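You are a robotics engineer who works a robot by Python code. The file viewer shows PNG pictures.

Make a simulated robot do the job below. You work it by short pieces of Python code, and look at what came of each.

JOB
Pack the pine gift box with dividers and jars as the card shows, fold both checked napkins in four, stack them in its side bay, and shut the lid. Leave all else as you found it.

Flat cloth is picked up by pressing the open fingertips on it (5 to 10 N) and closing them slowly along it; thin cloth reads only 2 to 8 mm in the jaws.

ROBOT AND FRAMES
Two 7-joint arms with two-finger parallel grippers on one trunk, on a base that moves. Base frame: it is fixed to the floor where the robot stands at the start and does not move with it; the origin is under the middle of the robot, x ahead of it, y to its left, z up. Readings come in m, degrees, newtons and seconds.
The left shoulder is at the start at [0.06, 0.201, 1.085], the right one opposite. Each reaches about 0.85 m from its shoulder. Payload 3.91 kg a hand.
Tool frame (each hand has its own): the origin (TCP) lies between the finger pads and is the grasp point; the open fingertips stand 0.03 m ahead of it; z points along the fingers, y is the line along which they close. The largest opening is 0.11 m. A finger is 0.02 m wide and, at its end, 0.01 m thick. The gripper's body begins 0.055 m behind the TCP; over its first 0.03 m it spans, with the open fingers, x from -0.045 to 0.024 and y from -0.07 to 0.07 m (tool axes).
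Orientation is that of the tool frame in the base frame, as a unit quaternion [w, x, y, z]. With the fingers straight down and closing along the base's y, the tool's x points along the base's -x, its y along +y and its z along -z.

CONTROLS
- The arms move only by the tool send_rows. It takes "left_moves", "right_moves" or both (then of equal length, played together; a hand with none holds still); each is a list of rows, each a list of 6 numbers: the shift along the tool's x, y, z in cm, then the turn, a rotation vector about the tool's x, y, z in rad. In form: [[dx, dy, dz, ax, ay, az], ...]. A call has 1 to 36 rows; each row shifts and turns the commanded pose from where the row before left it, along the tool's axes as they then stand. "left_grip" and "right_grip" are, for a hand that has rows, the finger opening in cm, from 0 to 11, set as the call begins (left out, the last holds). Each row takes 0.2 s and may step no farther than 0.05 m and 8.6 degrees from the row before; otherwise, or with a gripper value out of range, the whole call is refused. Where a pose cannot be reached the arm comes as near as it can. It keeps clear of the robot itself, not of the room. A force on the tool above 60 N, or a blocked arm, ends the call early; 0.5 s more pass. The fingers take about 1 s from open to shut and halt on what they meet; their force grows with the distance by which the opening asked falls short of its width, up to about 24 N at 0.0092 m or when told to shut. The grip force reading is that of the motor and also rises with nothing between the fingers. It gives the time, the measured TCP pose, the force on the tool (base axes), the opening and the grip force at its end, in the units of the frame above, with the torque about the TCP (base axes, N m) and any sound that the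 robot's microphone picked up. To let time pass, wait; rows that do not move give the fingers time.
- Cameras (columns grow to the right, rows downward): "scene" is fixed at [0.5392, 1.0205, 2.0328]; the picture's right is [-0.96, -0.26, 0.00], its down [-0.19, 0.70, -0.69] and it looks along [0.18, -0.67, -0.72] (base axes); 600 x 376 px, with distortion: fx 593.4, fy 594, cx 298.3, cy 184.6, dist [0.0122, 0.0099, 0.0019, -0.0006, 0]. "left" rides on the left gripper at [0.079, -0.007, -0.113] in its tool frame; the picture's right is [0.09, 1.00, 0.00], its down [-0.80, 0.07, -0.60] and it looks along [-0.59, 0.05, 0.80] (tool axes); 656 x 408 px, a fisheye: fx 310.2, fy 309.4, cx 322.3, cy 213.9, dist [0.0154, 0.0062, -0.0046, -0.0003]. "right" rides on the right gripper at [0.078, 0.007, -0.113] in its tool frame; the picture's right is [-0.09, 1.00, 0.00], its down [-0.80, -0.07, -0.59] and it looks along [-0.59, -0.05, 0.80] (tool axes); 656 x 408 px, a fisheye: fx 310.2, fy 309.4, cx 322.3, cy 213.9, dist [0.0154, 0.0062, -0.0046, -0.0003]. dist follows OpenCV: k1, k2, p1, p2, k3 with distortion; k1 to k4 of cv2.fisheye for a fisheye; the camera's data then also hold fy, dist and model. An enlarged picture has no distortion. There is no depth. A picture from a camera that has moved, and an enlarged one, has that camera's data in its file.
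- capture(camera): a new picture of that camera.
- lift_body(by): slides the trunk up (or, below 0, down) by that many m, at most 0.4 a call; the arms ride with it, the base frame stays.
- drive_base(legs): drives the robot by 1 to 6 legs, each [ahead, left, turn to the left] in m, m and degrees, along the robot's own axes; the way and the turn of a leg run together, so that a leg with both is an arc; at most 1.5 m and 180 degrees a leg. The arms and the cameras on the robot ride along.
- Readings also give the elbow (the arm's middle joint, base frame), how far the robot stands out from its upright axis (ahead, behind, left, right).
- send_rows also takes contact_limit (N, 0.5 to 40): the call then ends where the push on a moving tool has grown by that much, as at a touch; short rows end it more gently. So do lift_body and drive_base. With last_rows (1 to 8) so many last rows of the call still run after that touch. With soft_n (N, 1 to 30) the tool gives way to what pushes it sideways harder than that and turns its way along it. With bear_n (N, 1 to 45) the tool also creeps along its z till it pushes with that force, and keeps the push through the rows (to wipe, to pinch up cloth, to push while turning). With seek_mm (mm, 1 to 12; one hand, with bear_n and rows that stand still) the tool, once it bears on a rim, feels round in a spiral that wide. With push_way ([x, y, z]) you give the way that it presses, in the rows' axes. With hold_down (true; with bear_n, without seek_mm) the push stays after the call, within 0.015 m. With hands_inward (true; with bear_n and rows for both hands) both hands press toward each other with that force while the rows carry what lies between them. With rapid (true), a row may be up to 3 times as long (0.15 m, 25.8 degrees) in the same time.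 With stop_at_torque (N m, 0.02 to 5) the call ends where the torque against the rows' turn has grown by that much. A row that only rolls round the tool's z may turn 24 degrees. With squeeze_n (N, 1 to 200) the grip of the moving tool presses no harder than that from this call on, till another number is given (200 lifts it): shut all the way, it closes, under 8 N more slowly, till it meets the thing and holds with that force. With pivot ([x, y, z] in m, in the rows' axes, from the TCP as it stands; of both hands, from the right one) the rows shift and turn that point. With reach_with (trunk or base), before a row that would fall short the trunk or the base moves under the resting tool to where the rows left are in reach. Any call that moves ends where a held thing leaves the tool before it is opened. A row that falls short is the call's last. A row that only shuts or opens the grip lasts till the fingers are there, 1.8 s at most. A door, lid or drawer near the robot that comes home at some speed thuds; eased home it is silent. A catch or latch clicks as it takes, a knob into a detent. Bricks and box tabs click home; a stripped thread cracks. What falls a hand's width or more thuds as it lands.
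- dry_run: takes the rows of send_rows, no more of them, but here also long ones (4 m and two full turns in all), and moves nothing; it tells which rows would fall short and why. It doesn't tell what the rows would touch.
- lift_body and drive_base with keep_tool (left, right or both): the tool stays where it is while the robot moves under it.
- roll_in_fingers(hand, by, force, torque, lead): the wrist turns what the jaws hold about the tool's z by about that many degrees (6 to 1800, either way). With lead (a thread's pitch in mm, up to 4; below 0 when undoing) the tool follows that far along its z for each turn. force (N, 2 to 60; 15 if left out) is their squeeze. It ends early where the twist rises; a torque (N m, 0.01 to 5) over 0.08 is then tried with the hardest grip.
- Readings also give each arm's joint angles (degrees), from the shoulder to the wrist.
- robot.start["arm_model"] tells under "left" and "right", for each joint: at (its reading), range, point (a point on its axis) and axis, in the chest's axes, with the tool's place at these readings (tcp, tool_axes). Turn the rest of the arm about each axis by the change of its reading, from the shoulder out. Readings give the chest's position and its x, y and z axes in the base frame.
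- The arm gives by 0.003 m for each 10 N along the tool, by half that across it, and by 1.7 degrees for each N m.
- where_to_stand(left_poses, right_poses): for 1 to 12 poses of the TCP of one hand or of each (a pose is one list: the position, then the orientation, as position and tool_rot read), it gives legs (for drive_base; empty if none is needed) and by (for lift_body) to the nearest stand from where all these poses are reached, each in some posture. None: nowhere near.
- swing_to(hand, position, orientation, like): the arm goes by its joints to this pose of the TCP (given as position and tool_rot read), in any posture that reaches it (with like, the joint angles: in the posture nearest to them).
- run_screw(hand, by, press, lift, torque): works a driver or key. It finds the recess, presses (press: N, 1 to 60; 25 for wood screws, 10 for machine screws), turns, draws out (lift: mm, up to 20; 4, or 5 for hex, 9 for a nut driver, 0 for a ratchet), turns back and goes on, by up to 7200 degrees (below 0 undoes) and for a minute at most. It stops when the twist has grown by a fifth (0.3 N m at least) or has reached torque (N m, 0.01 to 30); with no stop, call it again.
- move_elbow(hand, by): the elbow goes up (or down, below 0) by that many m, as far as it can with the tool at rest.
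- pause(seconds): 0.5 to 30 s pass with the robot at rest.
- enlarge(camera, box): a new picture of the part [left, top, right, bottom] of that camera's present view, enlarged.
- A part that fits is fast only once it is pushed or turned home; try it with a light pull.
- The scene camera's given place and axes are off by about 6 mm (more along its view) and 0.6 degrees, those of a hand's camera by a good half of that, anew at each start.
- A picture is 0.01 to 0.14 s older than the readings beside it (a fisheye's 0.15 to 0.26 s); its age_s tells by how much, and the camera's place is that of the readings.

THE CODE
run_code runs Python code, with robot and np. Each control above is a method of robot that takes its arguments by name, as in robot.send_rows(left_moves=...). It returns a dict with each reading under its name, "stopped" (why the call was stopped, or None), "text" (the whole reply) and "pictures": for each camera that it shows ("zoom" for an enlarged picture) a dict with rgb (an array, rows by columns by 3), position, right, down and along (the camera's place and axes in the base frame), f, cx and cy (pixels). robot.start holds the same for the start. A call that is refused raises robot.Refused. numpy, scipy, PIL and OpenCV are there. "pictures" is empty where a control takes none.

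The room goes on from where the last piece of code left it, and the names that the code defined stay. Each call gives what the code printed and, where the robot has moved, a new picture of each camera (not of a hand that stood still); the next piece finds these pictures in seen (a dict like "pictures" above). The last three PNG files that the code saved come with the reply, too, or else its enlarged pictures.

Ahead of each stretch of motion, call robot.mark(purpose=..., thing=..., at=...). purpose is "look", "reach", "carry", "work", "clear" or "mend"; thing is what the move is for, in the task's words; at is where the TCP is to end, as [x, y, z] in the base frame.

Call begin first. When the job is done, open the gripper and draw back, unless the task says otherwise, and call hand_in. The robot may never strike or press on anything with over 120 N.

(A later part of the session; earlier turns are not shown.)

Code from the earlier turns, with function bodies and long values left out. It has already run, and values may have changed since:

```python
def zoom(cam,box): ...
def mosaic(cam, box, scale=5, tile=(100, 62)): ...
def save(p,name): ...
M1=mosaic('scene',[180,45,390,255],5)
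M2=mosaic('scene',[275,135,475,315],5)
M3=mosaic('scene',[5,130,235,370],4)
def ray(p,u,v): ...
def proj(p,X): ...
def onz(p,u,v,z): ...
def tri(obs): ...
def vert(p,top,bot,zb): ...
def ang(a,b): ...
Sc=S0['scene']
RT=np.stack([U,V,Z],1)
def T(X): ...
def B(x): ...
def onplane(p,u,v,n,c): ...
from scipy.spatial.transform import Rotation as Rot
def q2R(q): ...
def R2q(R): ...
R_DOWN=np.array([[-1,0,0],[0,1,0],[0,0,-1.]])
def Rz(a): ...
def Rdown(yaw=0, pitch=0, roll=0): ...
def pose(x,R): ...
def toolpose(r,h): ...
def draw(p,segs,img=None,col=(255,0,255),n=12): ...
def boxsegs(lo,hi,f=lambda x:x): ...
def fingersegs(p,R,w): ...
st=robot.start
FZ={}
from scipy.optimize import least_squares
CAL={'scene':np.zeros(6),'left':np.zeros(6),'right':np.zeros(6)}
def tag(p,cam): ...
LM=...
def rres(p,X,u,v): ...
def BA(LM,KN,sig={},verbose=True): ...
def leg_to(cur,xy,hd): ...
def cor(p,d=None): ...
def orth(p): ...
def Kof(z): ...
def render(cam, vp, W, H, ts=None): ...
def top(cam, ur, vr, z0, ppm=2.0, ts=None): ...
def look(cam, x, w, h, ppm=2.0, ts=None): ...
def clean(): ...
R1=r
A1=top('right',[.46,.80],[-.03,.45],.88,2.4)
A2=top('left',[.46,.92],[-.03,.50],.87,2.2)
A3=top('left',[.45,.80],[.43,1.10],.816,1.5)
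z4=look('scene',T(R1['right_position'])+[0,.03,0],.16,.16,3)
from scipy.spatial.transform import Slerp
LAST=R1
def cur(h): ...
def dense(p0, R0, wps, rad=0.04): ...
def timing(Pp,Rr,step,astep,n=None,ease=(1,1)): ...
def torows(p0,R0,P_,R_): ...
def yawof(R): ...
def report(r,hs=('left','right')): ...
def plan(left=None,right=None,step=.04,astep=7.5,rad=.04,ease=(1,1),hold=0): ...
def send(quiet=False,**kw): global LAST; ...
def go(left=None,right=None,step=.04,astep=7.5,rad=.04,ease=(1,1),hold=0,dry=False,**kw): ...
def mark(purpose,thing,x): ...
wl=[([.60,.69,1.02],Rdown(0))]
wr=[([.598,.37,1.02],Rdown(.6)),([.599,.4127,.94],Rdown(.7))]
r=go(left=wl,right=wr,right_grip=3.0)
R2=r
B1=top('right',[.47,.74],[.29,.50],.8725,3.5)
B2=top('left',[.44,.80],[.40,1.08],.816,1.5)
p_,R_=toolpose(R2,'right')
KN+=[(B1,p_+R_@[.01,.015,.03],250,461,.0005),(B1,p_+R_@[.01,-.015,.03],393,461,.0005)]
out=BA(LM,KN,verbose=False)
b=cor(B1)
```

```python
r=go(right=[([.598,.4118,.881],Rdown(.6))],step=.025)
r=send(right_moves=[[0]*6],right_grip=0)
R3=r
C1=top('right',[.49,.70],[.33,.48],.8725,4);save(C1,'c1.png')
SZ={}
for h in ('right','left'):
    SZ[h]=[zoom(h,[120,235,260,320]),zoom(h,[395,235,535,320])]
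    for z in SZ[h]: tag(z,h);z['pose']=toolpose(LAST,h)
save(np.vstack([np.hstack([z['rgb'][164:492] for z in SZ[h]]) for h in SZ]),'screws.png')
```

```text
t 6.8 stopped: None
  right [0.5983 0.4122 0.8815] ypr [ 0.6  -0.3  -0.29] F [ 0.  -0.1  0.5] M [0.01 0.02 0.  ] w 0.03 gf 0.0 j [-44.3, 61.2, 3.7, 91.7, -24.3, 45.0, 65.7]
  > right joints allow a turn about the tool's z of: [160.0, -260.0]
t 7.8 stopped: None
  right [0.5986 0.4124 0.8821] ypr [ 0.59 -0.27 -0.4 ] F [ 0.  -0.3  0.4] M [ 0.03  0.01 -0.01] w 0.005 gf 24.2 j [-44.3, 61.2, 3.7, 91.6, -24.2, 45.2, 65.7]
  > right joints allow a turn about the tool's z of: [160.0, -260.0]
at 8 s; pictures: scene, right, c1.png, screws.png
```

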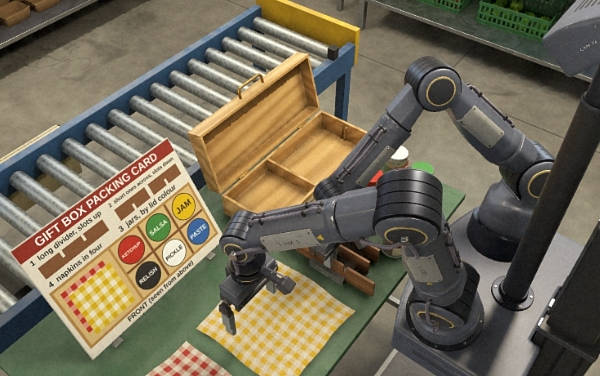

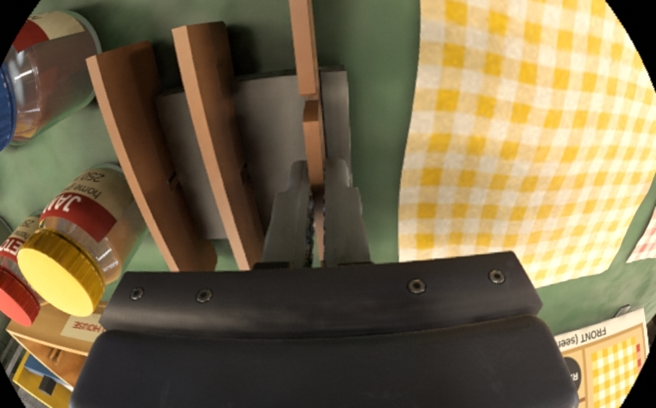

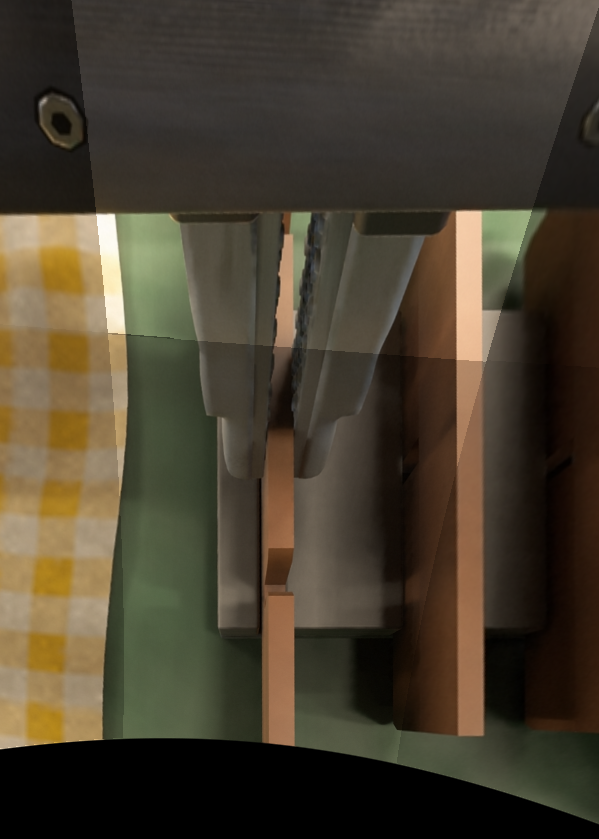

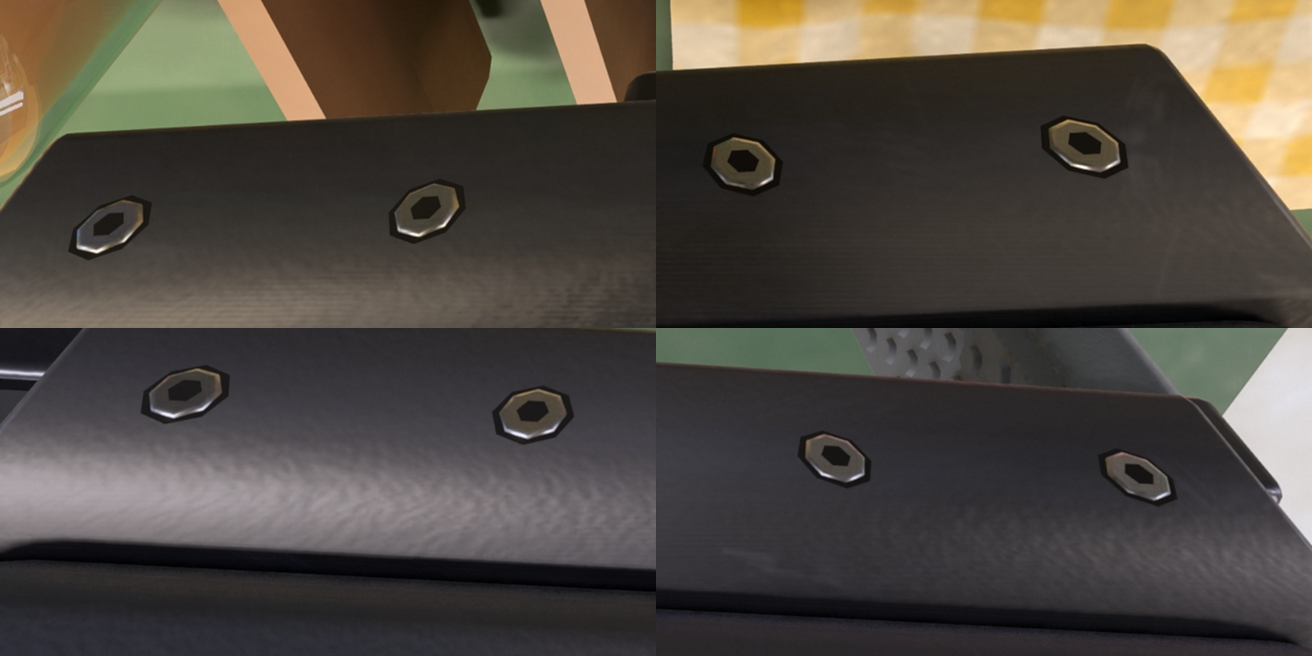

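```python
print([k for k in r.keys()])
TK=[] # tool-frame features: (pic, toolpose, fn(params)->xyz, u, v)
for h,o in (('right',[(0,-2,109,223),(0,-1,426,208),(1,1,87,160),(1,2,428,143)]),('left',[(0,-2,184,62),(0,-1,533,83),(1,1,179,127),(1,2,483,146)])):
    for i,k,u,v in o: TK.append((SZ[h][i],SZ[h][i]['pose'],(lambda g,k=k:np.array([g[0],np.sign(k)*g[1+abs(k)],g[1]])),u,v+164,.0001))
for h,obs in (('right',[(0,1,-1,453,94),(0,-1,-1,506,251),(1,1,1,99,136),(1,-1,1,74,292)]),('left',[(0,1,-1,512,118),(0,-1,-1,535,284),(1,1,1,117,153),(1,-1,1,66,306)])):
    for i,sx,sy,u,v in obs: TK.append((FZ[h,i],toolpose(st,h),(lambda g,sx=sx,sy=sy:np.array([sx*g[4],sy*(.055+g[6]),g[5]])),u,v,.0003))
TK+=[(B1,toolpose(R2,'right'),(lambda g,sy=sy:np.array([g[4],sy*(.015+g[6]),g[5]])),u,461,.0004) for sy,u in((1,250),(-1,393))]
G0=np.array([.024,-.062,.03,.053,.0095,.0297,0]);GS=np.array([.001,.01,.01,.01,.0007,.0005,.0004]);GP=G0.copy()
KN=[k for k in KN if k[0]['cam']=='scene']
PE={}
def setid(p): return (p['cam'],)+tuple(np.round(p['position'],3))
def BA(LM,verbose=True,sp=.0005,sa=.08):
    global GP
    names=list(LM);cams=['scene','left','right']
    sets=sorted({setid(p) for n in names for p,u,v in LM[n] if p['cam']!='scene'});ns=len(sets);o=25+6*ns
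    x0=np.concatenate([CAL[c] for c in cams]+[GP]+[PE.get(s,np.zeros(6)) for s in sets]+[tri([(cor(p),u,v) for p,u,v in LM[n]])[0] for n in names])
    pri=np.concatenate([[.005,.005,.01]+[np.radians(.5)]*3]+[[.003,.003,.005]+[np.radians(.35)]*3]*2)
    ps=np.tile([sp]*3+[np.radians(sa)]*3,ns)
    def f(x):
        cal={c:x[6*i:6*i+6] for i,c in enumerate(cams)};cache={};g=x[18:25]
        def C(p,w=True):
            if (id(p),w) not in cache:
                d=cal[p['cam']]
                if w and p['cam']!='scene': j=25+6*sets.index(setid(p));d=d+x[j:j+6]
                cache[id(p),w]=cor(p,d)
            return cache[id(p),w]
        r=[x[:18]/pri,(g-G0)/GS,x[25:o]/ps]
        for p,X,u,v,s in KN: r.append(rres(C(p),X,u,v)/s)
        for p,(tp,tR),fn,u,v,s in TK: r.append(rres(C(p,False),tp+tR@fn(g),u,v)/s)
        for i,n in enumerate(names):
            X=x[o+3*i:o+3+3*i]
            for p,u,v in LM[n]: r.append(rres(C(p),X,u,v)/np.hypot(.0002,1.3*np.linalg.norm(X-p['position'])/p['f']))
        return np.concatenate(r)
    s=least_squares(f,x0,x_scale=.001,loss='soft_l1',f_scale=2,max_nfev=12)
    for i,c in enumerate(cams): CAL[c]=s.x[6*i:6*i+6]
    GP=s.x[18:25]
    for j,k in enumerate(sets): PE[k]=s.x[25+6*j:31+6*j]
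    out={n:s.x[o+3*i:o+3+3*i] for i,n in enumerate(names)}
    for c in cams: print(c,np.round(CAL[c][:3]*1000,1),np.round(np.degrees(CAL[c][3:]),2))
    print('G',GP*1000,'cost',s.cost,len(s.fun)-len(x0))
    if verbose:
        for k in sets: print(k[0],np.round(PE[k][:3]*1000,1),np.round(np.degrees(PE[k][3:]),2))
        print('tk',[round(1000*float(np.linalg.norm(rres(cor(p),tp+tR@fn(GP),u,v))),2) for p,(tp,tR),fn,u,v,s_ in TK])
        print('known',[round(1000*float(np.linalg.norm(rres(cor(p),X,u,v))),1) for p,X,u,v,s_ in KN])
    return out
def corw(p): return cor(p,CAL[p['cam']]+PE.get(setid(p),0))
LM['s1near'].append((C1,459,735))
out=BA(LM)
for n in ['Lfar','La','Lb','Lc','Ld','s1far','s1near','s2far','s2near','FL','FR','BR','pFr','g1','g2','nyFL','nyFR','nrFR','nrFL','tc']: print(n,T(out[n]),[round(1000*float(np.linalg.norm(rres(corw(p),out[n],u,v))),1) for p,u,v in LM[n]])
G1=look('scene',[.848,-.003,.855],.10,.10,6);G2=look('scene',[.848,.25,.875],.10,.10,6);save(np.hstack([G1['rgb'],G2['rgb']]),'g.png')
```

```text
['stopped', 'text', 't', 'left_position', 'left_tool_rot', 'left_ft_force', 'left_mean force', 'left_ft_torque', 'left_gripper_width', 'left_gripper_force', 'left_joint angles', 'left_elbow', 'right_position', 'right_tool_rot', 'right_ft_force', 'right_mean force', 'right_ft_torque', 'right_gripper_width', 'right_gripper_force', 'right_joint angles', 'right_elbow', "right joints allow a turn about the tool's z of", 'trunk travel left (down, up)', 'robot x, y, heading', 'stands out', 'chest position', 'chest axes', 'pictures']
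scene [-1.  -2.4 15.4] [ 0.06 -0.57 -0.65]
left [-1.6  3.5  3.9] [ 0.51 -0.15 -0.02]
right [ 1.5 -2.4  3.4] [ 0.01  0.25 -0.52]
G [ 20.2215 -60.8167  26.3283  49.166    9.6683  30.2404   0.4335] cost 128.41172889206578 133
left [0.1 0.  0.1] [-0.  0. -0.]
left [-0.   0.   0.2] [-0.  0. -0.]
left [0.1 0.  0. ] [-0.  0.  0.]
right [-0.   0.1  0. ] [-0. -0. -0.]
right [-0.2  0.1  0.1] [-0.   -0.01 -0.  ]
right [0.3 0.4 0.4] [-0.01  0.    0.  ]
right [-0.1 -0.1 -0.1] [ 0. -0.  0.]
tk [0.91, 0.24, 0.38, 1.38, 0.82, 0.1, 0.46, 0.47, 0.3, 0.24, 0.65, 1.03, 0.55, 0.4, 0.4, 0.14, 0.26, 0.26]
known [0.5, 0.4, 0.3, 0.5]
Lfar [0.7216 0.4172 0.8724] [0.5, 0.6, 0.2]
La [0.6464 0.4156 0.8731] [0.4, 0.4, 0.6, 1.5]
Lb [0.6357 0.4156 0.8729] [0.0, 0.8, 0.2, 0.6]
Lc [0.5605 0.4147 0.8731] [0.3, 0.4, 0.2, 0.6]
Ld [0.5497 0.4148 0.8736] [0.6, 0.9, 0.4, 1.4]
s1far [0.6806 0.3717 0.8728] [0.4, 0.6, 0.2]
s1near [0.5169 0.3689 0.8743] [0.5, 0.4, 0.9, 0.2]
s2far [0.6808 0.3264 0.8733] [0.5, 0.2, 0.5, 0.8]
s2near [0.517  0.3242 0.8739] [0.3, 0.4, 0.7]
FL [0.7511 0.4308 0.8874] [0.6, 0.5, 0.6]
FR [ 0.7569 -0.0113  0.8868] [0.1, 0.6]
BR [ 0.9336 -0.0063  0.8893] [0.3, 0.3]
pFr [0.7622 0.2481 0.8859] [0.3, 1.1, 0.9]
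g1 [0.8543 0.0007 0.8763] [0.6, 0.1]
g2 [ 0.8399 -0.002   0.8744] [0.5, 0.4]
nyFL [0.7435 0.7284 0.8181] [0.8, 0.8, 0.5]
nyFR [0.746  0.4683 0.8203] [0.2, 0.2, 0.4, 0.5]
nrFR [0.7391 0.7639 0.8182] [1.1, 1.0, 0.6]
nrFL [0.746  1.0267 0.8164] [0.7, 0.7]
tc [ 0.4531 -0.0317  0.8165] [1.0, 1.2, 1.7]
at 8 s; pictures: g.png
```

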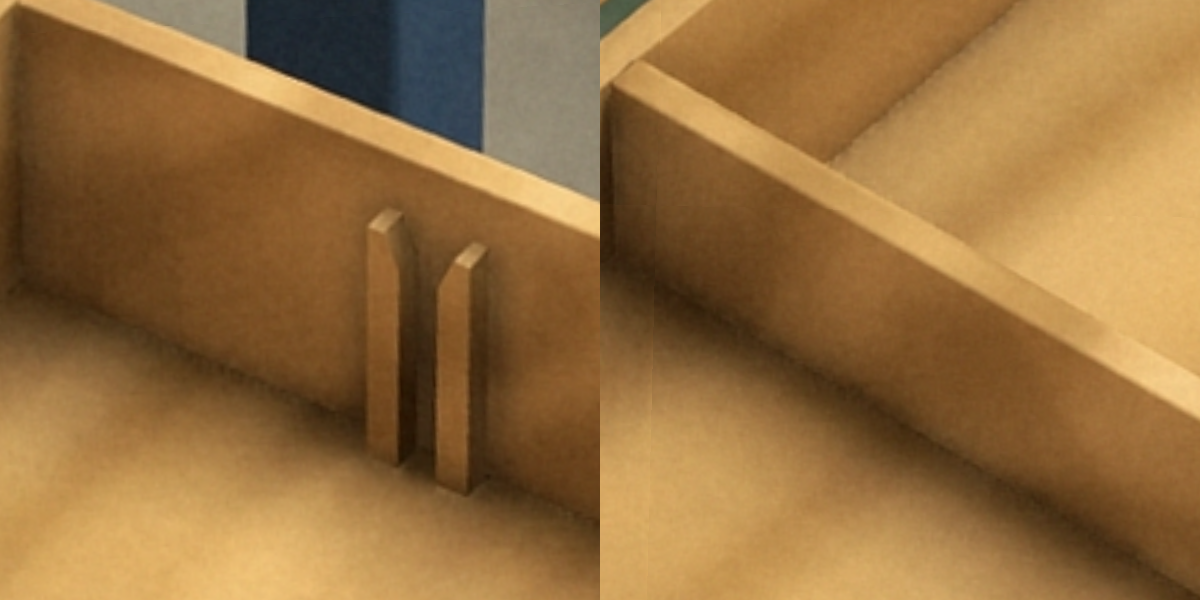

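```python
_ls=least_squares
def least_squares(f,x0,**kw):
    # Gauss-Newton with robust weights
    x=np.array(x0,float)
    for it in range(kw.get('its',6)):
        r0=f(x);J=np.stack([(f(x+1e-6*e)-r0)/1e-6 for e in np.eye(len(x))],1)
        dx=np.zeros(len(x));w=np.ones(len(r0))
        for k in range(15):
            if it>0 or k>0: w=(1+((r0+J@dx)/2)**2)**-.25
            dx=np.linalg.lstsq(J*w[:,None],-r0*w,rcond=None)[0]
        x+=dx
        if np.abs(dx).max()<2e-5: break
    class S: pass
    s=S();s.x=x;s.fun=f(x);s.cost=.5*float(s.fun@s.fun);s.jac=J*w[:,None];return s
out=BA(LM)
for n in ['Lfar','La','Lb','Lc','Ld','s1far','s1near','s2far','s2near','FL','FR','BR','pFr','g1','g2','nyFL','nyFR','nrFR','nrFL','tc']: print(n,T(out[n]),[round(1000*float(np.linalg.norm(rres(corw(p),out[n],u,v))),1) for p,u,v in LM[n]])
```

```text
scene [-1.  -2.  15.5] [ 0.1  -0.56 -0.52]
left [-1.2  3.5  4.6] [ 0.34 -0.18  0.06]
right [ 1.5 -2.5  3.3] [-0.18  0.2  -0.34]
G [ 23.3602 -63.6626  24.7867  45.219    9.6227  29.7515   0.2945] cost 32.65086501290524 133
left [0.1 0.1 0.1] [-0.02  0.02 -0.  ]
left [-0.3 -0.2 -0. ] [ 0.02 -0.04 -0.01]
left [ 0.2  0.1 -0. ] [-0.01  0.03  0.  ]
right [-0.1  0.1  0. ] [-0.02 -0.01 -0.02]
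right [-0.  -0.3 -0.3] [ 0.06  0.01 -0.02]
right [0.4 0.5 0.7] [-0.04  0.05 -0.01]
right [-0.1 -0.2 -0.2] [ 0.01 -0.01  0.  ]
tk [0.08, 0.04, 0.01, 0.06, 0.06, 0.03, 0.07, 0.03, 0.23, 0.2, 0.31, 0.62, 0.13, 0.24, 0.07, 0.29, 0.26, 0.47]
known [0.9, 0.5, 0.8, 0.9]
Lfar [0.7217 0.4171 0.8737] [0.2, 0.4, 0.3]
La [0.6467 0.4159 0.8744] [0.2, 0.5, 0.6, 1.7]
Lb [0.6359 0.4158 0.8742] [0.1, 0.5, 0.2, 0.5]
Lc [0.5608 0.415  0.8743] [0.1, 0.3, 0.4, 0.7]
Ld [0.55   0.4152 0.8747] [0.3, 0.6, 0.2, 1.3]
s1far [0.6807 0.3717 0.874 ] [0.1, 0.3, 0.3]
s1near [0.5169 0.3695 0.8753] [0.2, 0.4, 0.2, 0.2]
s2far [0.6808 0.3265 0.8746] [0.1, 0.2, 0.5, 0.5]
s2near [0.5172 0.3248 0.8746] [0.2, 0.2, 0.2]
FL [0.7511 0.4306 0.8888] [0.4, 0.5, 0.4]
FR [ 0.756  -0.0107  0.8884] [0.1, 0.4]
BR [ 0.9325 -0.006   0.8914] [0.1, 0.7]
pFr [0.7621 0.2479 0.8868] [0.4, 0.7, 0.9]
g1 [0.8536 0.0007 0.8776] [0.0, 0.0]
g2 [ 0.839  -0.0021  0.8756] [0.4, 0.2]
nyFL [0.7445 0.7283 0.8187] [0.2, 0.3, 0.1]
nyFR [0.7464 0.4681 0.8214] [0.5, 0.1, 0.4, 0.5]
nrFR [0.7403 0.7639 0.8189] [0.6, 0.6, 0.3]
nrFL [0.7491 1.0303 0.8148] [0.0, 0.0]
tc [ 0.4536 -0.032   0.8155] [0.3, 0.3, 1.2]
at 8 s; pictures: none, as the robot has not moved
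```

```python
from scipy.ndimage import map_coordinates, gaussian_filter1d
def edgepts(p,X0,X1,srch=4,n=6,thr=2.5):
    a,b=proj(p,[X0,X1]);d=b-a;L=np.linalg.norm(d);d/=L;nn=np.array([-d[1],d[0]]);img=p['rgb'].astype(np.float32);res=[]
    off=np.arange(-srch-3,srch+3.01,.25)
    for k in range(n):
        t=np.linspace(k/n,(k+1)/n,max(int(L/n),4))*L
        g=a+t[:,None,None]*d+off[None,:,None]*nn
        if g[...,0].min()<1 or g[...,1].min()<1 or g[...,0].max()>img.shape[1]-2 or g[...,1].max()>img.shape[0]-2: continue
        prof=np.stack([map_coordinates(img[...,c],[g[...,1],g[...,0]],order=1).mean(0) for c in range(3)],1)
        gr=np.linalg.norm(gaussian_filter1d(prof,3,axis=0,order=1),axis=1)*4
        m=np.abs(off)<=srch;i=np.argmax(gr*m)
        if gr[i]<thr or abs(off[i])>=srch-.1: continue
        res.append(a+t.mean()*d+off[i]*nn)
    return res
def linres(p,X0,X1,u,v):
    o,d=ray(p,u,v);n=np.cross(X1-X0,d);return (X0-o)@n/np.linalg.norm(n)
def fitmodel(edges,x0,sig,its=(7,3),show=True):
    # edges(x) -> list of (pic, A, B) in table frame ; pic already corrected
    x=np.array(x0,float)
    for s_ in its:
        E=edges(x);obs=[(i,uv) for i,(p,a,b) in enumerate(E) for uv in edgepts(p,B(a),B(b),s_)]
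        def f(x):
            E=edges(x);return np.concatenate([[linres(E[i][0],B(E[i][1]),B(E[i][2]),*uv)/.0003 for i,uv in obs],(x-x0)/sig])
        s=least_squares(f,x);x=s.x
    if show:
        r_=s.fun[:len(obs)]*.3;ii=np.array([i for i,_ in obs])
        print('edge res mm',[(int((ii==i).sum()),round(float(np.median(r_[ii==i])),2)) if (ii==i).any() else None for i in range(len(E))])
    return x
def boxf(x): 
    R_=Rz(np.degrees(x[2]));return lambda a,b,z:np.array([x[0],x[1],0])+R_@[a,b,0]+[0,0,z]
def boxedges(x,pics):
    f=boxf(x);W,L,Ls,t,z=x[3:8];E=[]   # origin: middle of the main bay
    a=W/2;b=L/2;e=b+t+Ls
    for kind,p in pics:
        if kind=='scene':
            for aa in (-a-t,-a,a,a+t): E.append((p,f(aa,-b+.01,z),f(aa,e-.01,z)))
            for bb in (-b-t,-b,b,b+t,e,e+t): E.append((p,f(-a+.01,bb,z),f(a-.01,bb,z)))
        if kind=='A1':
            for aa in (-a-t,-a): E.append((p,f(aa,-b+.01,z),f(aa,b+.03,z)))
            for bb in (-b-t,-b,b,b+t,e,e+t): E.append((p,f(-a+.003,bb,z),f(-a+.022,bb,z)))
        if kind=='A2':
            for aa in (-a-t,-a): E+=[(p,f(aa,-b+.01,z),f(aa,b+.02,z)),(p,f(aa,e-.05,z),f(aa,e,z))]
            for bb in (b,b+t,e,e+t): E.append((p,f(-a+.003,bb,z),f(-a+.022,bb,z)))
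    return E
bx0=np.array([.8443,.1238,np.radians(.65),.164,.251,.168,.008,.888]);bs=np.array([.01,.01,.02,.01,.01,.01,.002,.003])
cm=cor(M1)
BX=fitmodel(lambda x:boxedges(x,[('scene',cm)]),bx0,bs*[1,1,1,1,1,1,1,.01]);print(BX,np.degrees(BX[2]))
pics=[('scene',cm),('A1',corw(A1)),('A2',corw(A2))]
BX=fitmodel(lambda x:boxedges(x,pics),BX,bs);print(BX,np.degrees(BX[2]))
g=cor(G1);f=boxf(BX);Rb=Rz(np.degrees(BX[2]))
def inbox(X): return Rb.T@(T(X)-[BX[0],BX[1],0])
for name,uv,dv in [('g1 top wall',(388,208),0),('g1 top wall2',(403,214),0),('g2 top wall',(474,241),0),('g2 top wall 2',(488,249),0)]:
    n=B(Rb[:,1]);print(name,inbox(onplane(g,*uv,n,n@B(f(0,-BX[4]/2+dv,0)))))
for uv in [(367,449),(398,465),(436,480),(468,495),(416,447)]: print(inbox(onz(g,*uv,.826)))
for uv in [(367,226),(383,234),(453,262),(470,270)]: print(inbox(onz(g,*uv,.876)))
print('floor',inbox(onplane(g,200,357,n,n@B(f(0,-BX[4]/2,0)))))
```

```text
edge res mm [(6, -0.09), (6, 0.06), (6, -0.06), (6, 0.06), (6, -0.01), (6, 0.01), (6, -0.01), (6, 0.02), (6, -0.02), (6, 0.01)]
[0.8455 0.1228 0.0078 0.166  0.2518 0.1679 0.0076 0.888 ] 0.449352960112359
edge res mm [(6, 0.09), (6, 0.08), (6, -0.1), (6, 0.03), (6, 0.01), (6, 0.01), (6, -0.01), (6, 0.0), (6, 0.01), (6, 0.14), (6, -0.06), (6, 0.01), (6, 0.01), (6, -0.07), (6, 0.0), (6, 0.1), (6, 0.09), (6, -0.26), (6, 0.1), (6, -0.15), (6, 0.05), (6, -0.15), (6, -0.16), (6, 0.0), (6, -0.09), (6, 0.02)]
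[0.8457 0.1226 0.0091 0.1661 0.2517 0.1681 0.0076 0.8878] 0.5206786433555946
g1 top wall [ 0.0092 -0.1258  0.8759]
g1 top wall2 [ 0.0063 -0.1258  0.8759]
g2 top wall [-0.0074 -0.1258  0.8763]
g2 top wall 2 [-0.0101 -0.1258  0.8759]
[ 0.0102 -0.1212  0.826 ]
[ 0.0037 -0.1205  0.826 ]
[-0.0037 -0.1207  0.826 ]
[-0.0101 -0.1204  0.826 ]
[ 0.0035 -0.126   0.826 ]
[ 0.0096 -0.12    0.876 ]
[ 0.0063 -0.1197  0.876 ]
[-0.0071 -0.1199  0.876 ]
[-0.0105 -0.1196  0.876 ]
floor [ 0.0464 -0.1258  0.826 ]
at 8 s; pictures: none, as the robot has not moved
```

```python
c=corw(C1);print([T(onz(c,*uv,.8745)) for uv in [(281,548),(282,595),(282,735)]])
p0,R0=cur('right')
wr=[(p0+[0,0,.075],R0,.03),([.64,.37,1.0],Rdown(14)),([.825,.147,1.0],Rdown(85),.03),([.8457,.1226,.957],Rdown(90.5,-.2))]
d=go(right=wr,dry=True,astep=8.2)
if 'every row' in d['text']:
    mark('carry','long divider',[.8457,.1226,.884])
    r=go(right=wr,astep=8.2)
    R4=r
    D1=top('right',[.73,.96],[0,.29],.888,3);save(D1,'d1.png')
    D2=look('scene',[.845,.12,.91],.32,.30,3);save(D2,'d2.png')
```

```text
[array([0.5611, 0.4118, 0.8745]), array([0.55  , 0.4114, 0.8745]), array([0.5167, 0.4112, 0.8745])]
{'right_moves': 16} every row is in reach
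t 11.5 stopped: None
  right [0.8465 0.1223 0.954 ] ypr [90.71  0.19 -0.13] F [-0.   0.1 -0.1] M [-0.01  0.01  0.01] w 0.005 gf 24.0 j [2.7, 55.9, 20.7, 63.1, -39.0, 71.3, -65.4]
  > right joints allow a turn about the tool's z of: [280.0, -110.0]
at 11 s; pictures: scene, right, d1.png, d2.png
```

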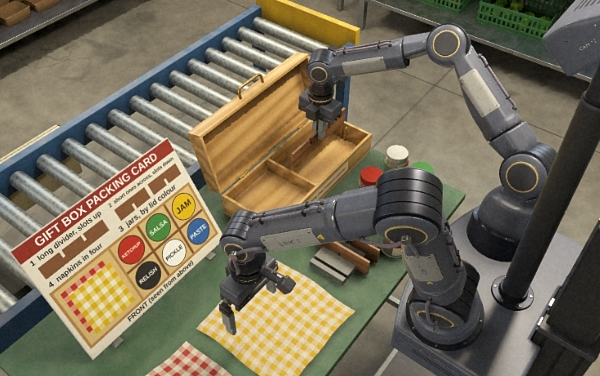

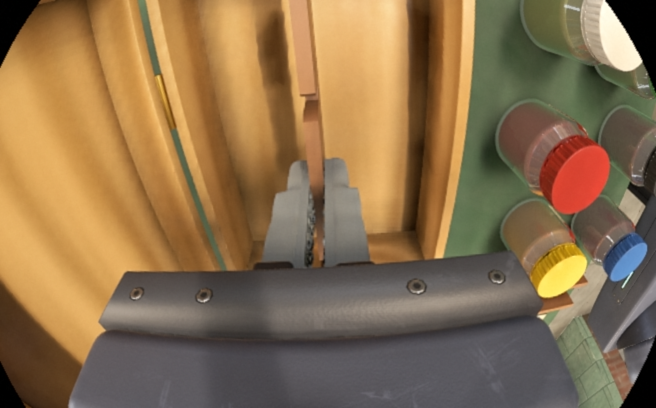

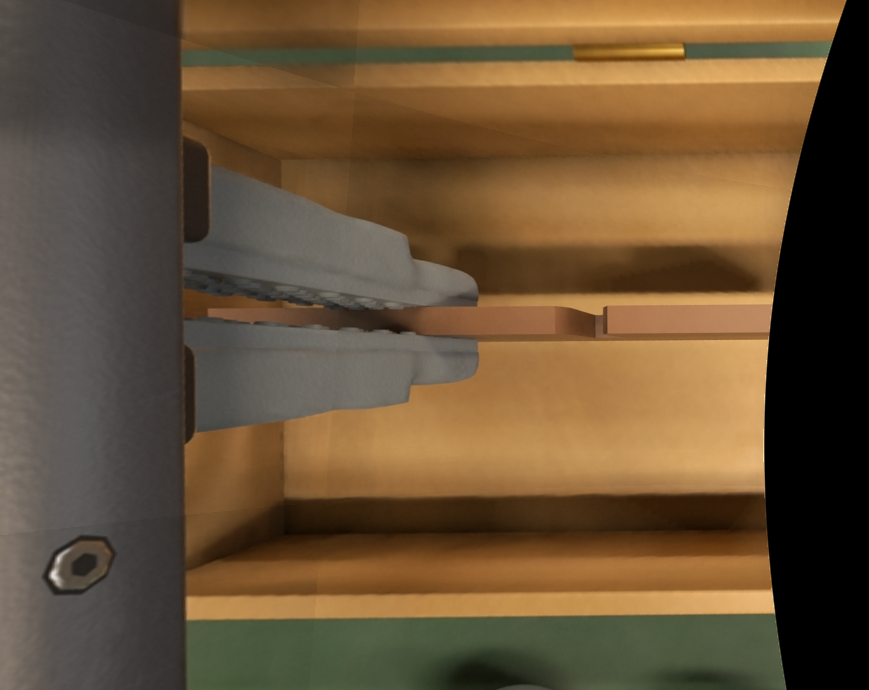

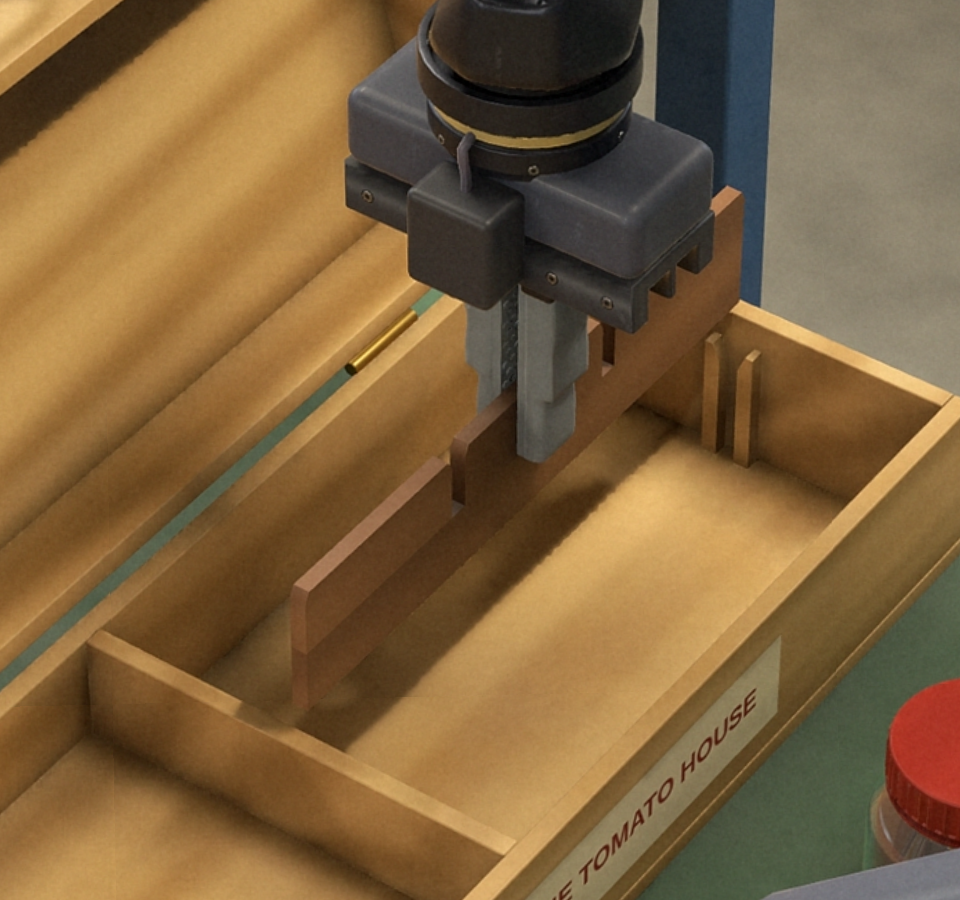

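```python
p0,R0=cur('right');zt_=p0[2]-.0076
d=cor(D2);h=cor(D1)
print('scene: ends',[inbox(onz(d,*uv,zt_)) for uv in [(294,585),(307,591),(727,185),(743,192)]])
print('scene rim',[inbox(onz(d,*uv,.888)) for uv in [(101,630),(514,843),(943,408)]])
print('hand: div',[inbox(onz(h,*uv,zt_)) for uv in [(208,315),(555,320),(607,319.5),(765,318.5)]])
print('hand: rim',[inbox(onz(h,*uv,.888)) for uv in [(190,596),(770,589),(190,91),(810,82)]])
print('hand: floor corners',[inbox(onz(h,*uv,.826)) for uv in [(282,159),(285,533)]])
print('tcp',inbox(B(p0)))
print('tri',inbox(tri([(d,435,456),(h,208,309)])[0]))
```

```text
scene: ends [array([0.005 , 0.122 , 0.9464]), array([0.0001, 0.1218, 0.9464]), array([ 0.0044, -0.1221,  0.9464]), array([-0.0021, -0.1221,  0.9464])]
scene rim [array([0.0819, 0.1264, 0.888 ]), array([-0.0824,  0.1271,  0.888 ]), array([-0.0838, -0.1252,  0.888 ])]
hand: div [array([0.0027, 0.0362, 0.9464]), array([ 0.0014, -0.039 ,  0.9464]), array([ 0.0015, -0.0503,  0.9464]), array([ 0.0016, -0.0844,  0.9464])]
hand: rim [array([-0.0844,  0.1011,  0.888 ]), array([-0.0823, -0.0882,  0.888 ]), array([0.0806, 0.1009, 0.888 ]), array([ 0.0828, -0.1017,  0.888 ])]
hand: floor corners [array([0.0815, 0.1246, 0.826 ]), array([-0.0843,  0.1235,  0.826 ])]
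tcp [ 0.0008 -0.0003  0.954 ]
tri [0.0061 0.0428 0.9409]
at 11 s; pictures: none, as the robot has not moved
```

```python
p0,R0=cur('right')
R1_=RT@Rz(.3)@RT.T@R0
t1=p0+[-.0022,.0003,-.01];t2=np.array([t1[0],t1[1],.8805])
r=go(right=[(t1,R1_,.004),(t2,R1_)],step=.012,contact_limit=6)
D3=look('scene',[.845,.12,.87],.32,.26,2.5);save(D3,'d3.png')
```

```text
t 15.4 stopped: stopped in row 8 (right hand): the force on the tool changed by as much as was asked; the commanded pose now lies on the row's line, as far along as the tool got
  right [0.8446 0.1224 0.884 ] ypr [90.86 -0.06 -0.09] F [ 0.9 -0.2  0. ] M [-0.1  -0.02 -0.09] w 0.005 gf 23.6 j [5.0, 61.8, 20.0, 65.3, -42.8, 63.8, -63.3]
  > right joints allow a turn about the tool's z of: [280.0, -110.0]
  > stopped in row 8 (right hand): the force on the tool changed by as much as was asked; the commanded pose now lies on the row's line, as far along as the tool got
at 15 s; pictures: scene, right, d3.png
```

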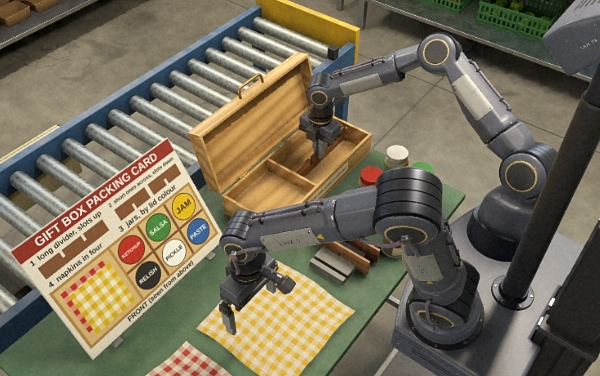

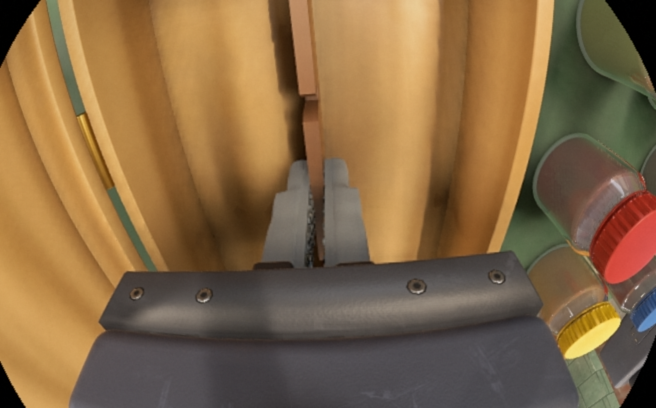

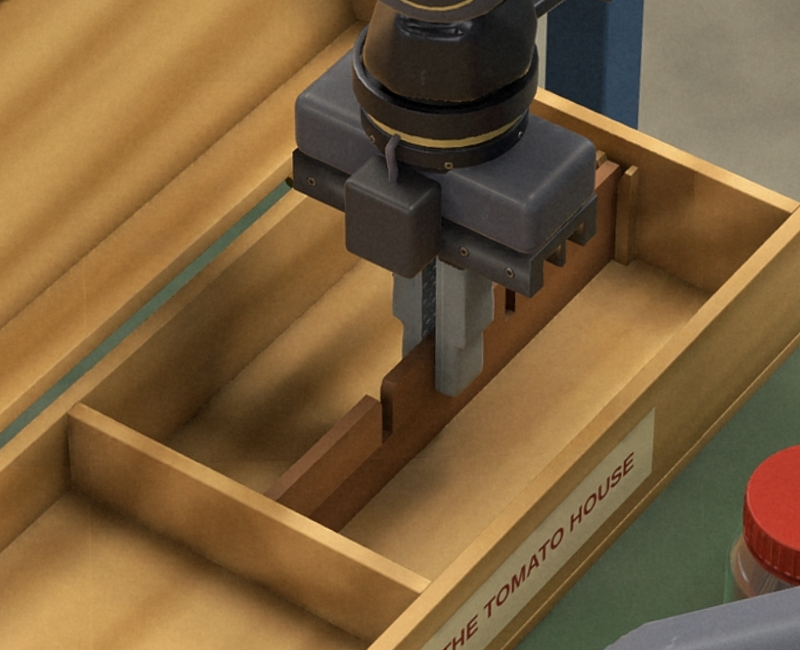

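```python
p0,R0=cur('right')
wr=[(p0+[0,0,.07],R0,.03),([.80,.16,.99],Rdown(78)),([.60,.345,.985],Rdown(6),.03),([.577,.3672,.93],Rdown(.7))]
d=go(right=wr,dry=True,astep=8.2)
if 'every row' in d['text']:
    mark('clear','long divider',p0+[0,0,.07])
    send(right_moves=[[0]*6],right_grip=2.6)
    mark('reach','short divider',[.577,.3672,.882])
    r=go(right=wr,astep=8.2)
    R5=r
    E1=top('right',[.49,.70],[.28,.43],.8745,4);
    E2=look('scene',[.845,.12,.87],.32,.26,2.5);save(E1,'e1.png');save(E2,'e2.png')
```

```text
{'right_moves': 16} every row is in reach
t 16.3 stopped: None
  right [0.8443 0.123  0.8837] ypr [90.77 -0.09  0.06] F [0.  0.  0.2] M [-0.01 -0.    0.01] w 0.026 gf 0.0 j [4.9, 61.9, 20.0, 65.3, -42.8, 63.9, -63.2]
  > right joints allow a turn about the tool's z of: [280.0, -110.0]
t 20.0 stopped: None
  right [0.5756 0.3658 0.9314] ypr [ 0.95 -0.02  0.11] F [ 0.1 -0.2  0.2] M [0.03 0.01 0.  ] w 0.026 gf 0.1 j [-42.1, 49.0, 5.9, 103.0, -25.6, 45.8, 66.2]
  > right joints allow a turn about the tool's z of: [170.0, -270.0]
at 20 s; pictures: scene, right, e1.png, e2.png
```

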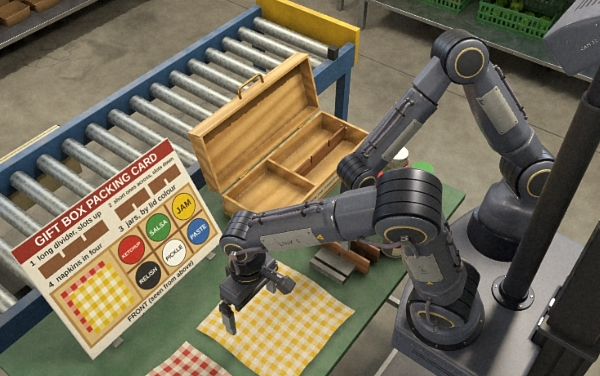

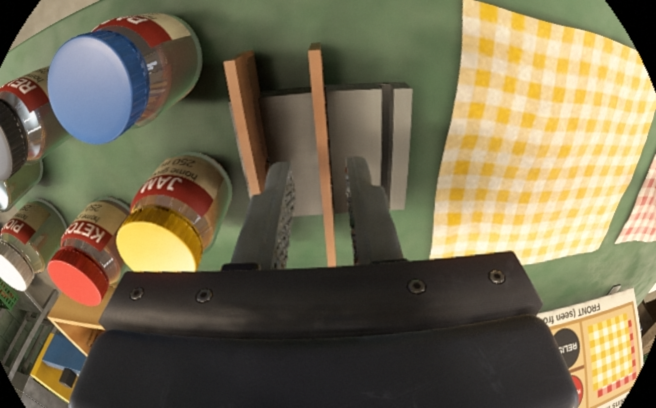

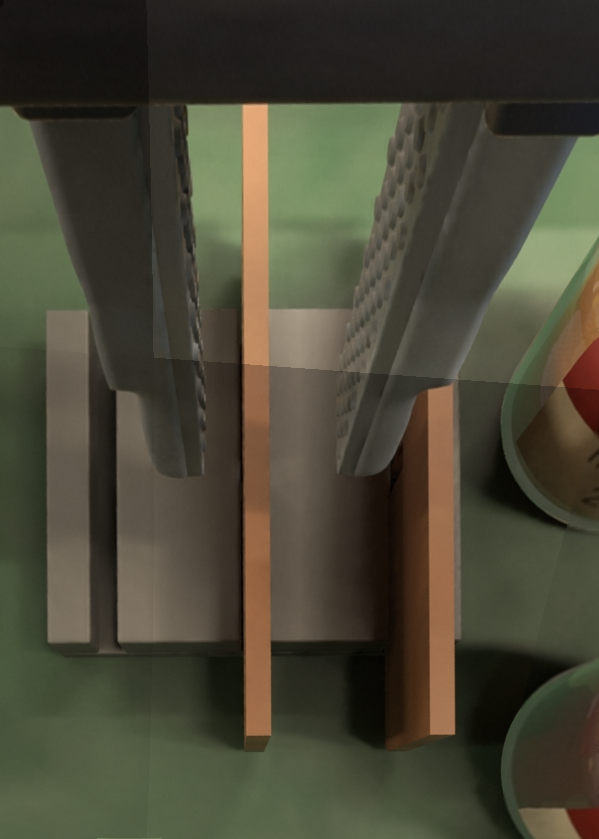

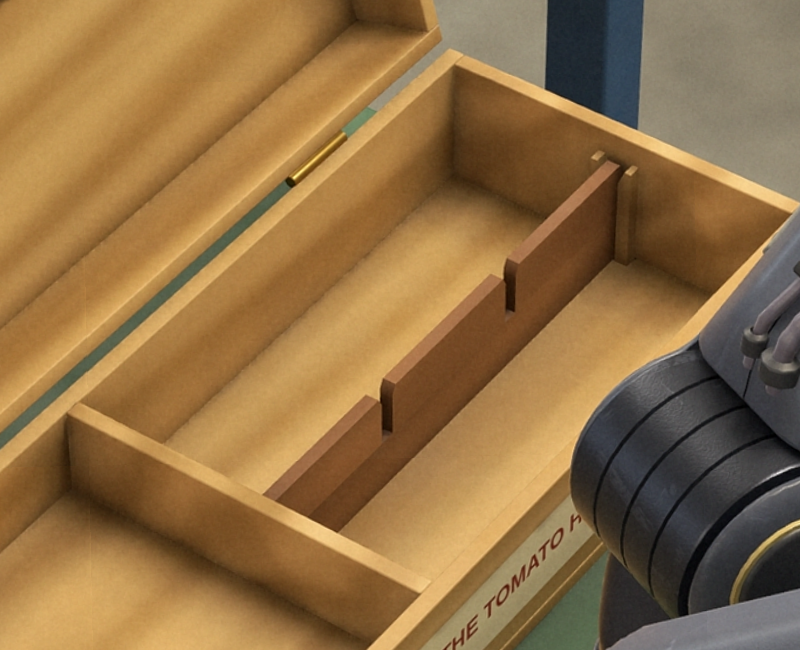

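```python
e=cor(E1);print([T(onz(e,*uv,.8745)) for uv in [(255.5,110),(257,450),(258.5,736),(442.5,735),(440.5,390)]])
d=cor(E2);print('slots',[inbox(onz(d,*uv,.876)) for uv in [(378,402),(395,382),(503,279),(516,262),(621,166)]])
pm=T(onz(e,257,450,.8745))
mark('reach','short divider',[.577,pm[1],.882])
r=go(right=[([.577,pm[1]-.0003,.8815],Rdown(.7))],step=.025)
r=send(right_moves=[[0]*6],right_grip=0)
R6=r
E3=top('right',[.49,.64],[.31,.42],.8745,4);save(E3,'e3.png')
```

```text
[array([0.6694, 0.3687, 0.8745]), array([0.586 , 0.3678, 0.8745]), array([0.5161, 0.367 , 0.8745]), array([0.5167, 0.3221, 0.8745]), array([0.601 , 0.3231, 0.8745])]
slots [array([-0.004 ,  0.0496,  0.876 ]), array([-0.0028,  0.0366,  0.876 ]), array([-0.0033, -0.0372,  0.876 ]), array([-0.0018, -0.0486,  0.876 ]), array([-0.0037, -0.1227,  0.876 ])]
t 20.8 stopped: None
  right [0.5771 0.3681 0.8807] ypr [ 0.6  -0.23 -0.04] F [-0.1 -0.3  0.3] M [ 0.02 -0.01 -0.01] w 0.026 gf 0.2 j [-42.3, 55.9, 3.4, 103.0, -27.4, 38.8, 67.9]
  > right joints allow a turn about the tool's z of: [170.0, -270.0]
t 21.6 stopped: None
  right [0.5777 0.3674 0.8814] ypr [ 0.6  -0.23 -0.04] F [-0.  -0.2  0.4] M [0.02 0.01 0.  ] w 0.005 gf 24.5 j [-42.1, 55.8, 3.4, 103.0, -27.4, 39.0, 67.7]
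  > right joints allow a turn about the tool's z of: [170.0, -270.0]
at 22 s; pictures: scene, right, e3.png
```

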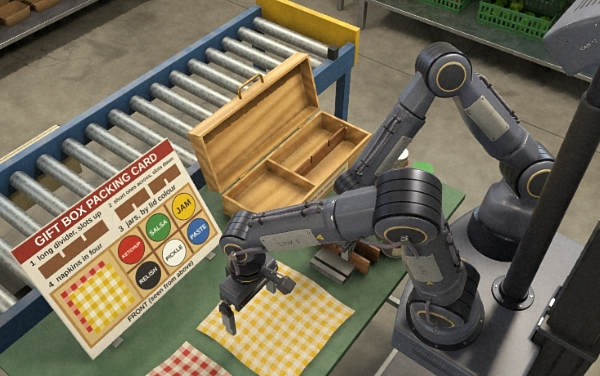

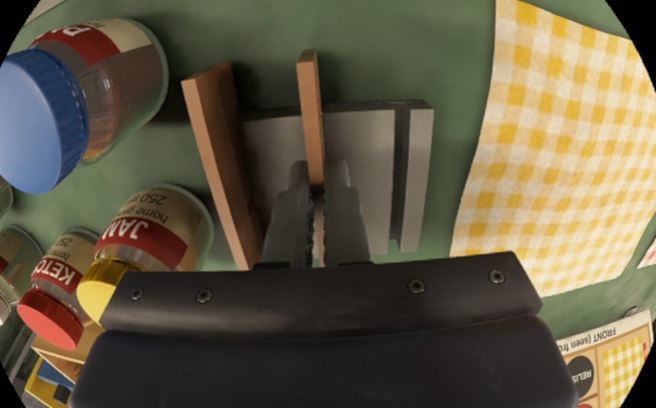

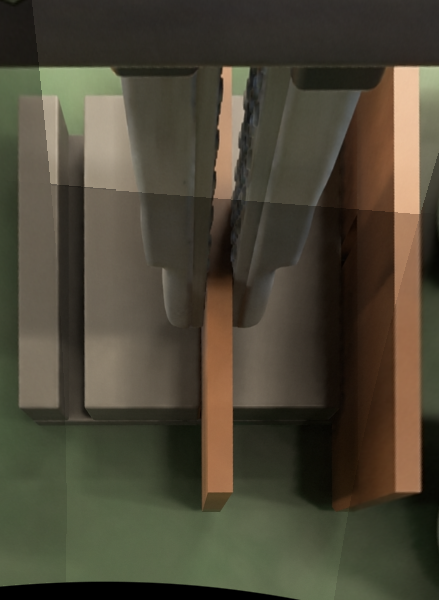

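```python
e=cor(E3);print(T(onz(e,220,492,.8745)))
f=boxf(BX)
p0,R0=cur('right')
tg=f(-.0208-.001,-.043,.955)
wr=[(p0+[0,0,.075],R0,.03),([.63,.31,.995],Rdown(.7)),([.80,.11,.995],Rdown(.7),.03),(tg,Rdown(.7,-.2))]
mark('carry','short divider',f(-.0208,-.043,.883))
r=go(right=wr)
R7=r
F1=top('right',[.73,.96],[-.03,.20],.888,3.5);save(F1,'f1.png')
F2=look('scene',[.845,.08,.91],.24,.24,3.5);save(F2,'f2.png')
```

```text
[0.5169 0.3668 0.8745]
t 25.4 stopped: None
  right [0.8242 0.0802 0.9554] ypr [0.48 0.16 0.38] F [0.1 0.1 0.1] M [-0.02  0.02  0.  ] w 0.005 gf 23.8 j [-2.1, 48.9, 2.6, 70.9, -24.3, 63.4, 14.6]
  > right joints allow a turn about the tool's z of: [200.0, -200.0]
at 25 s; pictures: scene, right, f1.png, f2.png
```

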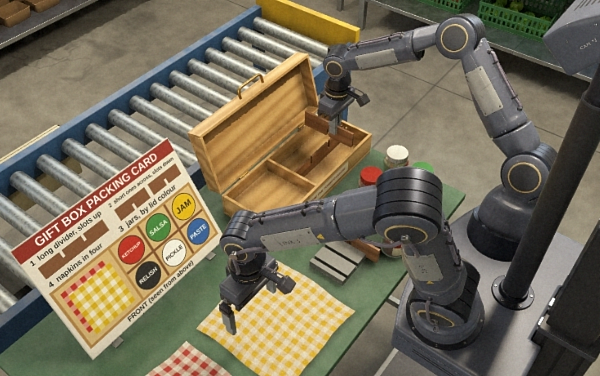

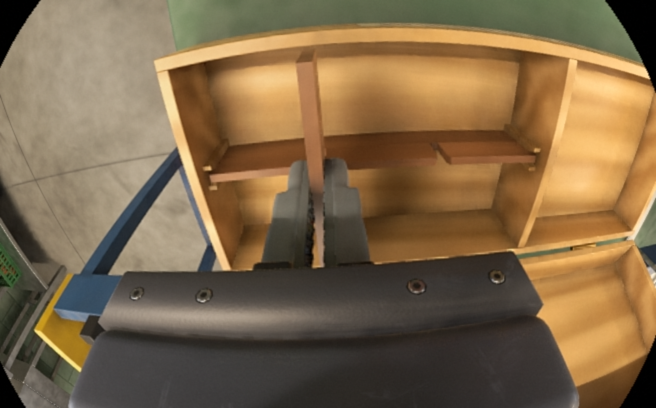

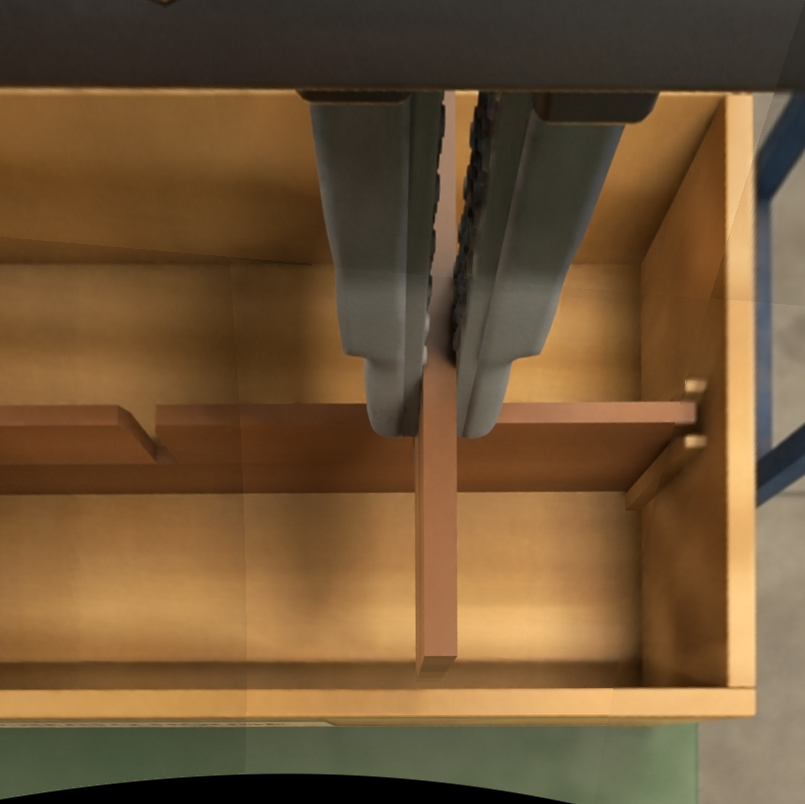

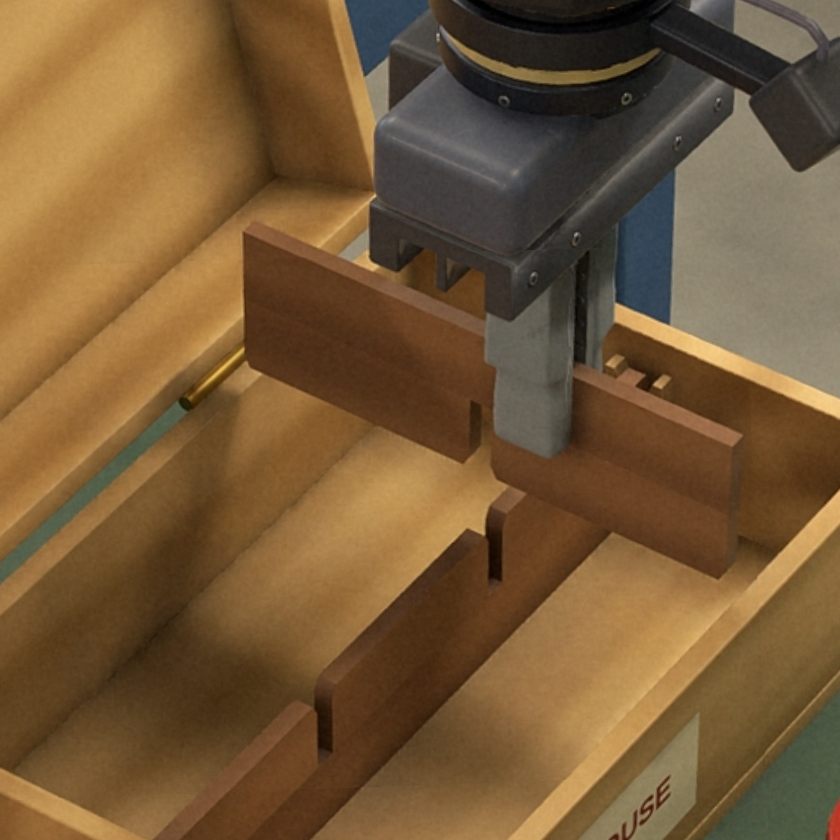

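```python
p0,R0=cur('right');zt_=p0[2]-.0069
d=cor(F2);h=cor(F1)
print('scene: ends',[inbox(onz(d,*uv,zt_)) for uv in [(244,231),(255,221),(732,445),(743,434)]])
print('scene slot',[inbox(onz(d,*uv,.876)) for uv in [(483,537),(509,508),(311,709),(336,683)]])
print('hand: div',[inbox(onz(h,*uv,zt_)) for uv in [(424,656),(457,656),(440,400)]])
print('hand: rim',[inbox(onz(h,*uv,.888)) for uv in [(20,690),(727,687),(725,97),(20,94)]])
print('hand: long',[inbox(onz(h,*uv,.876)) for uv in [(118,406),(156,405),(125,425),(697,402),(697,421)]])
print('tcp',inbox(B(p0)))
```

```text
scene: ends [array([ 0.0809, -0.0389,  0.9485]), array([ 0.0809, -0.0443,  0.9485]), array([-0.0829, -0.0388,  0.9485]), array([-0.083 , -0.0443,  0.9485])]
scene slot [array([-0.0032, -0.0364,  0.876 ]), array([-0.0025, -0.0509,  0.876 ]), array([-0.0036,  0.0495,  0.876 ]), array([-0.0033,  0.037 ,  0.876 ])]
hand: div [array([-0.0826, -0.0392,  0.9485]), array([-0.0826, -0.0452,  0.9485]), array([-0.0358, -0.0422,  0.9485])]
hand: rim [array([-0.0827,  0.0714,  0.888 ]), array([-0.0823, -0.126 ,  0.888 ]), array([ 0.0831, -0.1261,  0.888 ]), array([0.0842, 0.0713, 0.888 ])]
hand: long [array([0.0033, 0.0494, 0.876 ]), array([0.0036, 0.038 , 0.876 ]), array([-0.0024,  0.0473,  0.876 ]), array([ 0.0042, -0.1237,  0.876 ]), array([-0.0015, -0.1236,  0.876 ])]
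tcp [-0.0218 -0.0422  0.9554]
at 25 s; pictures: none, as the robot has not moved
```

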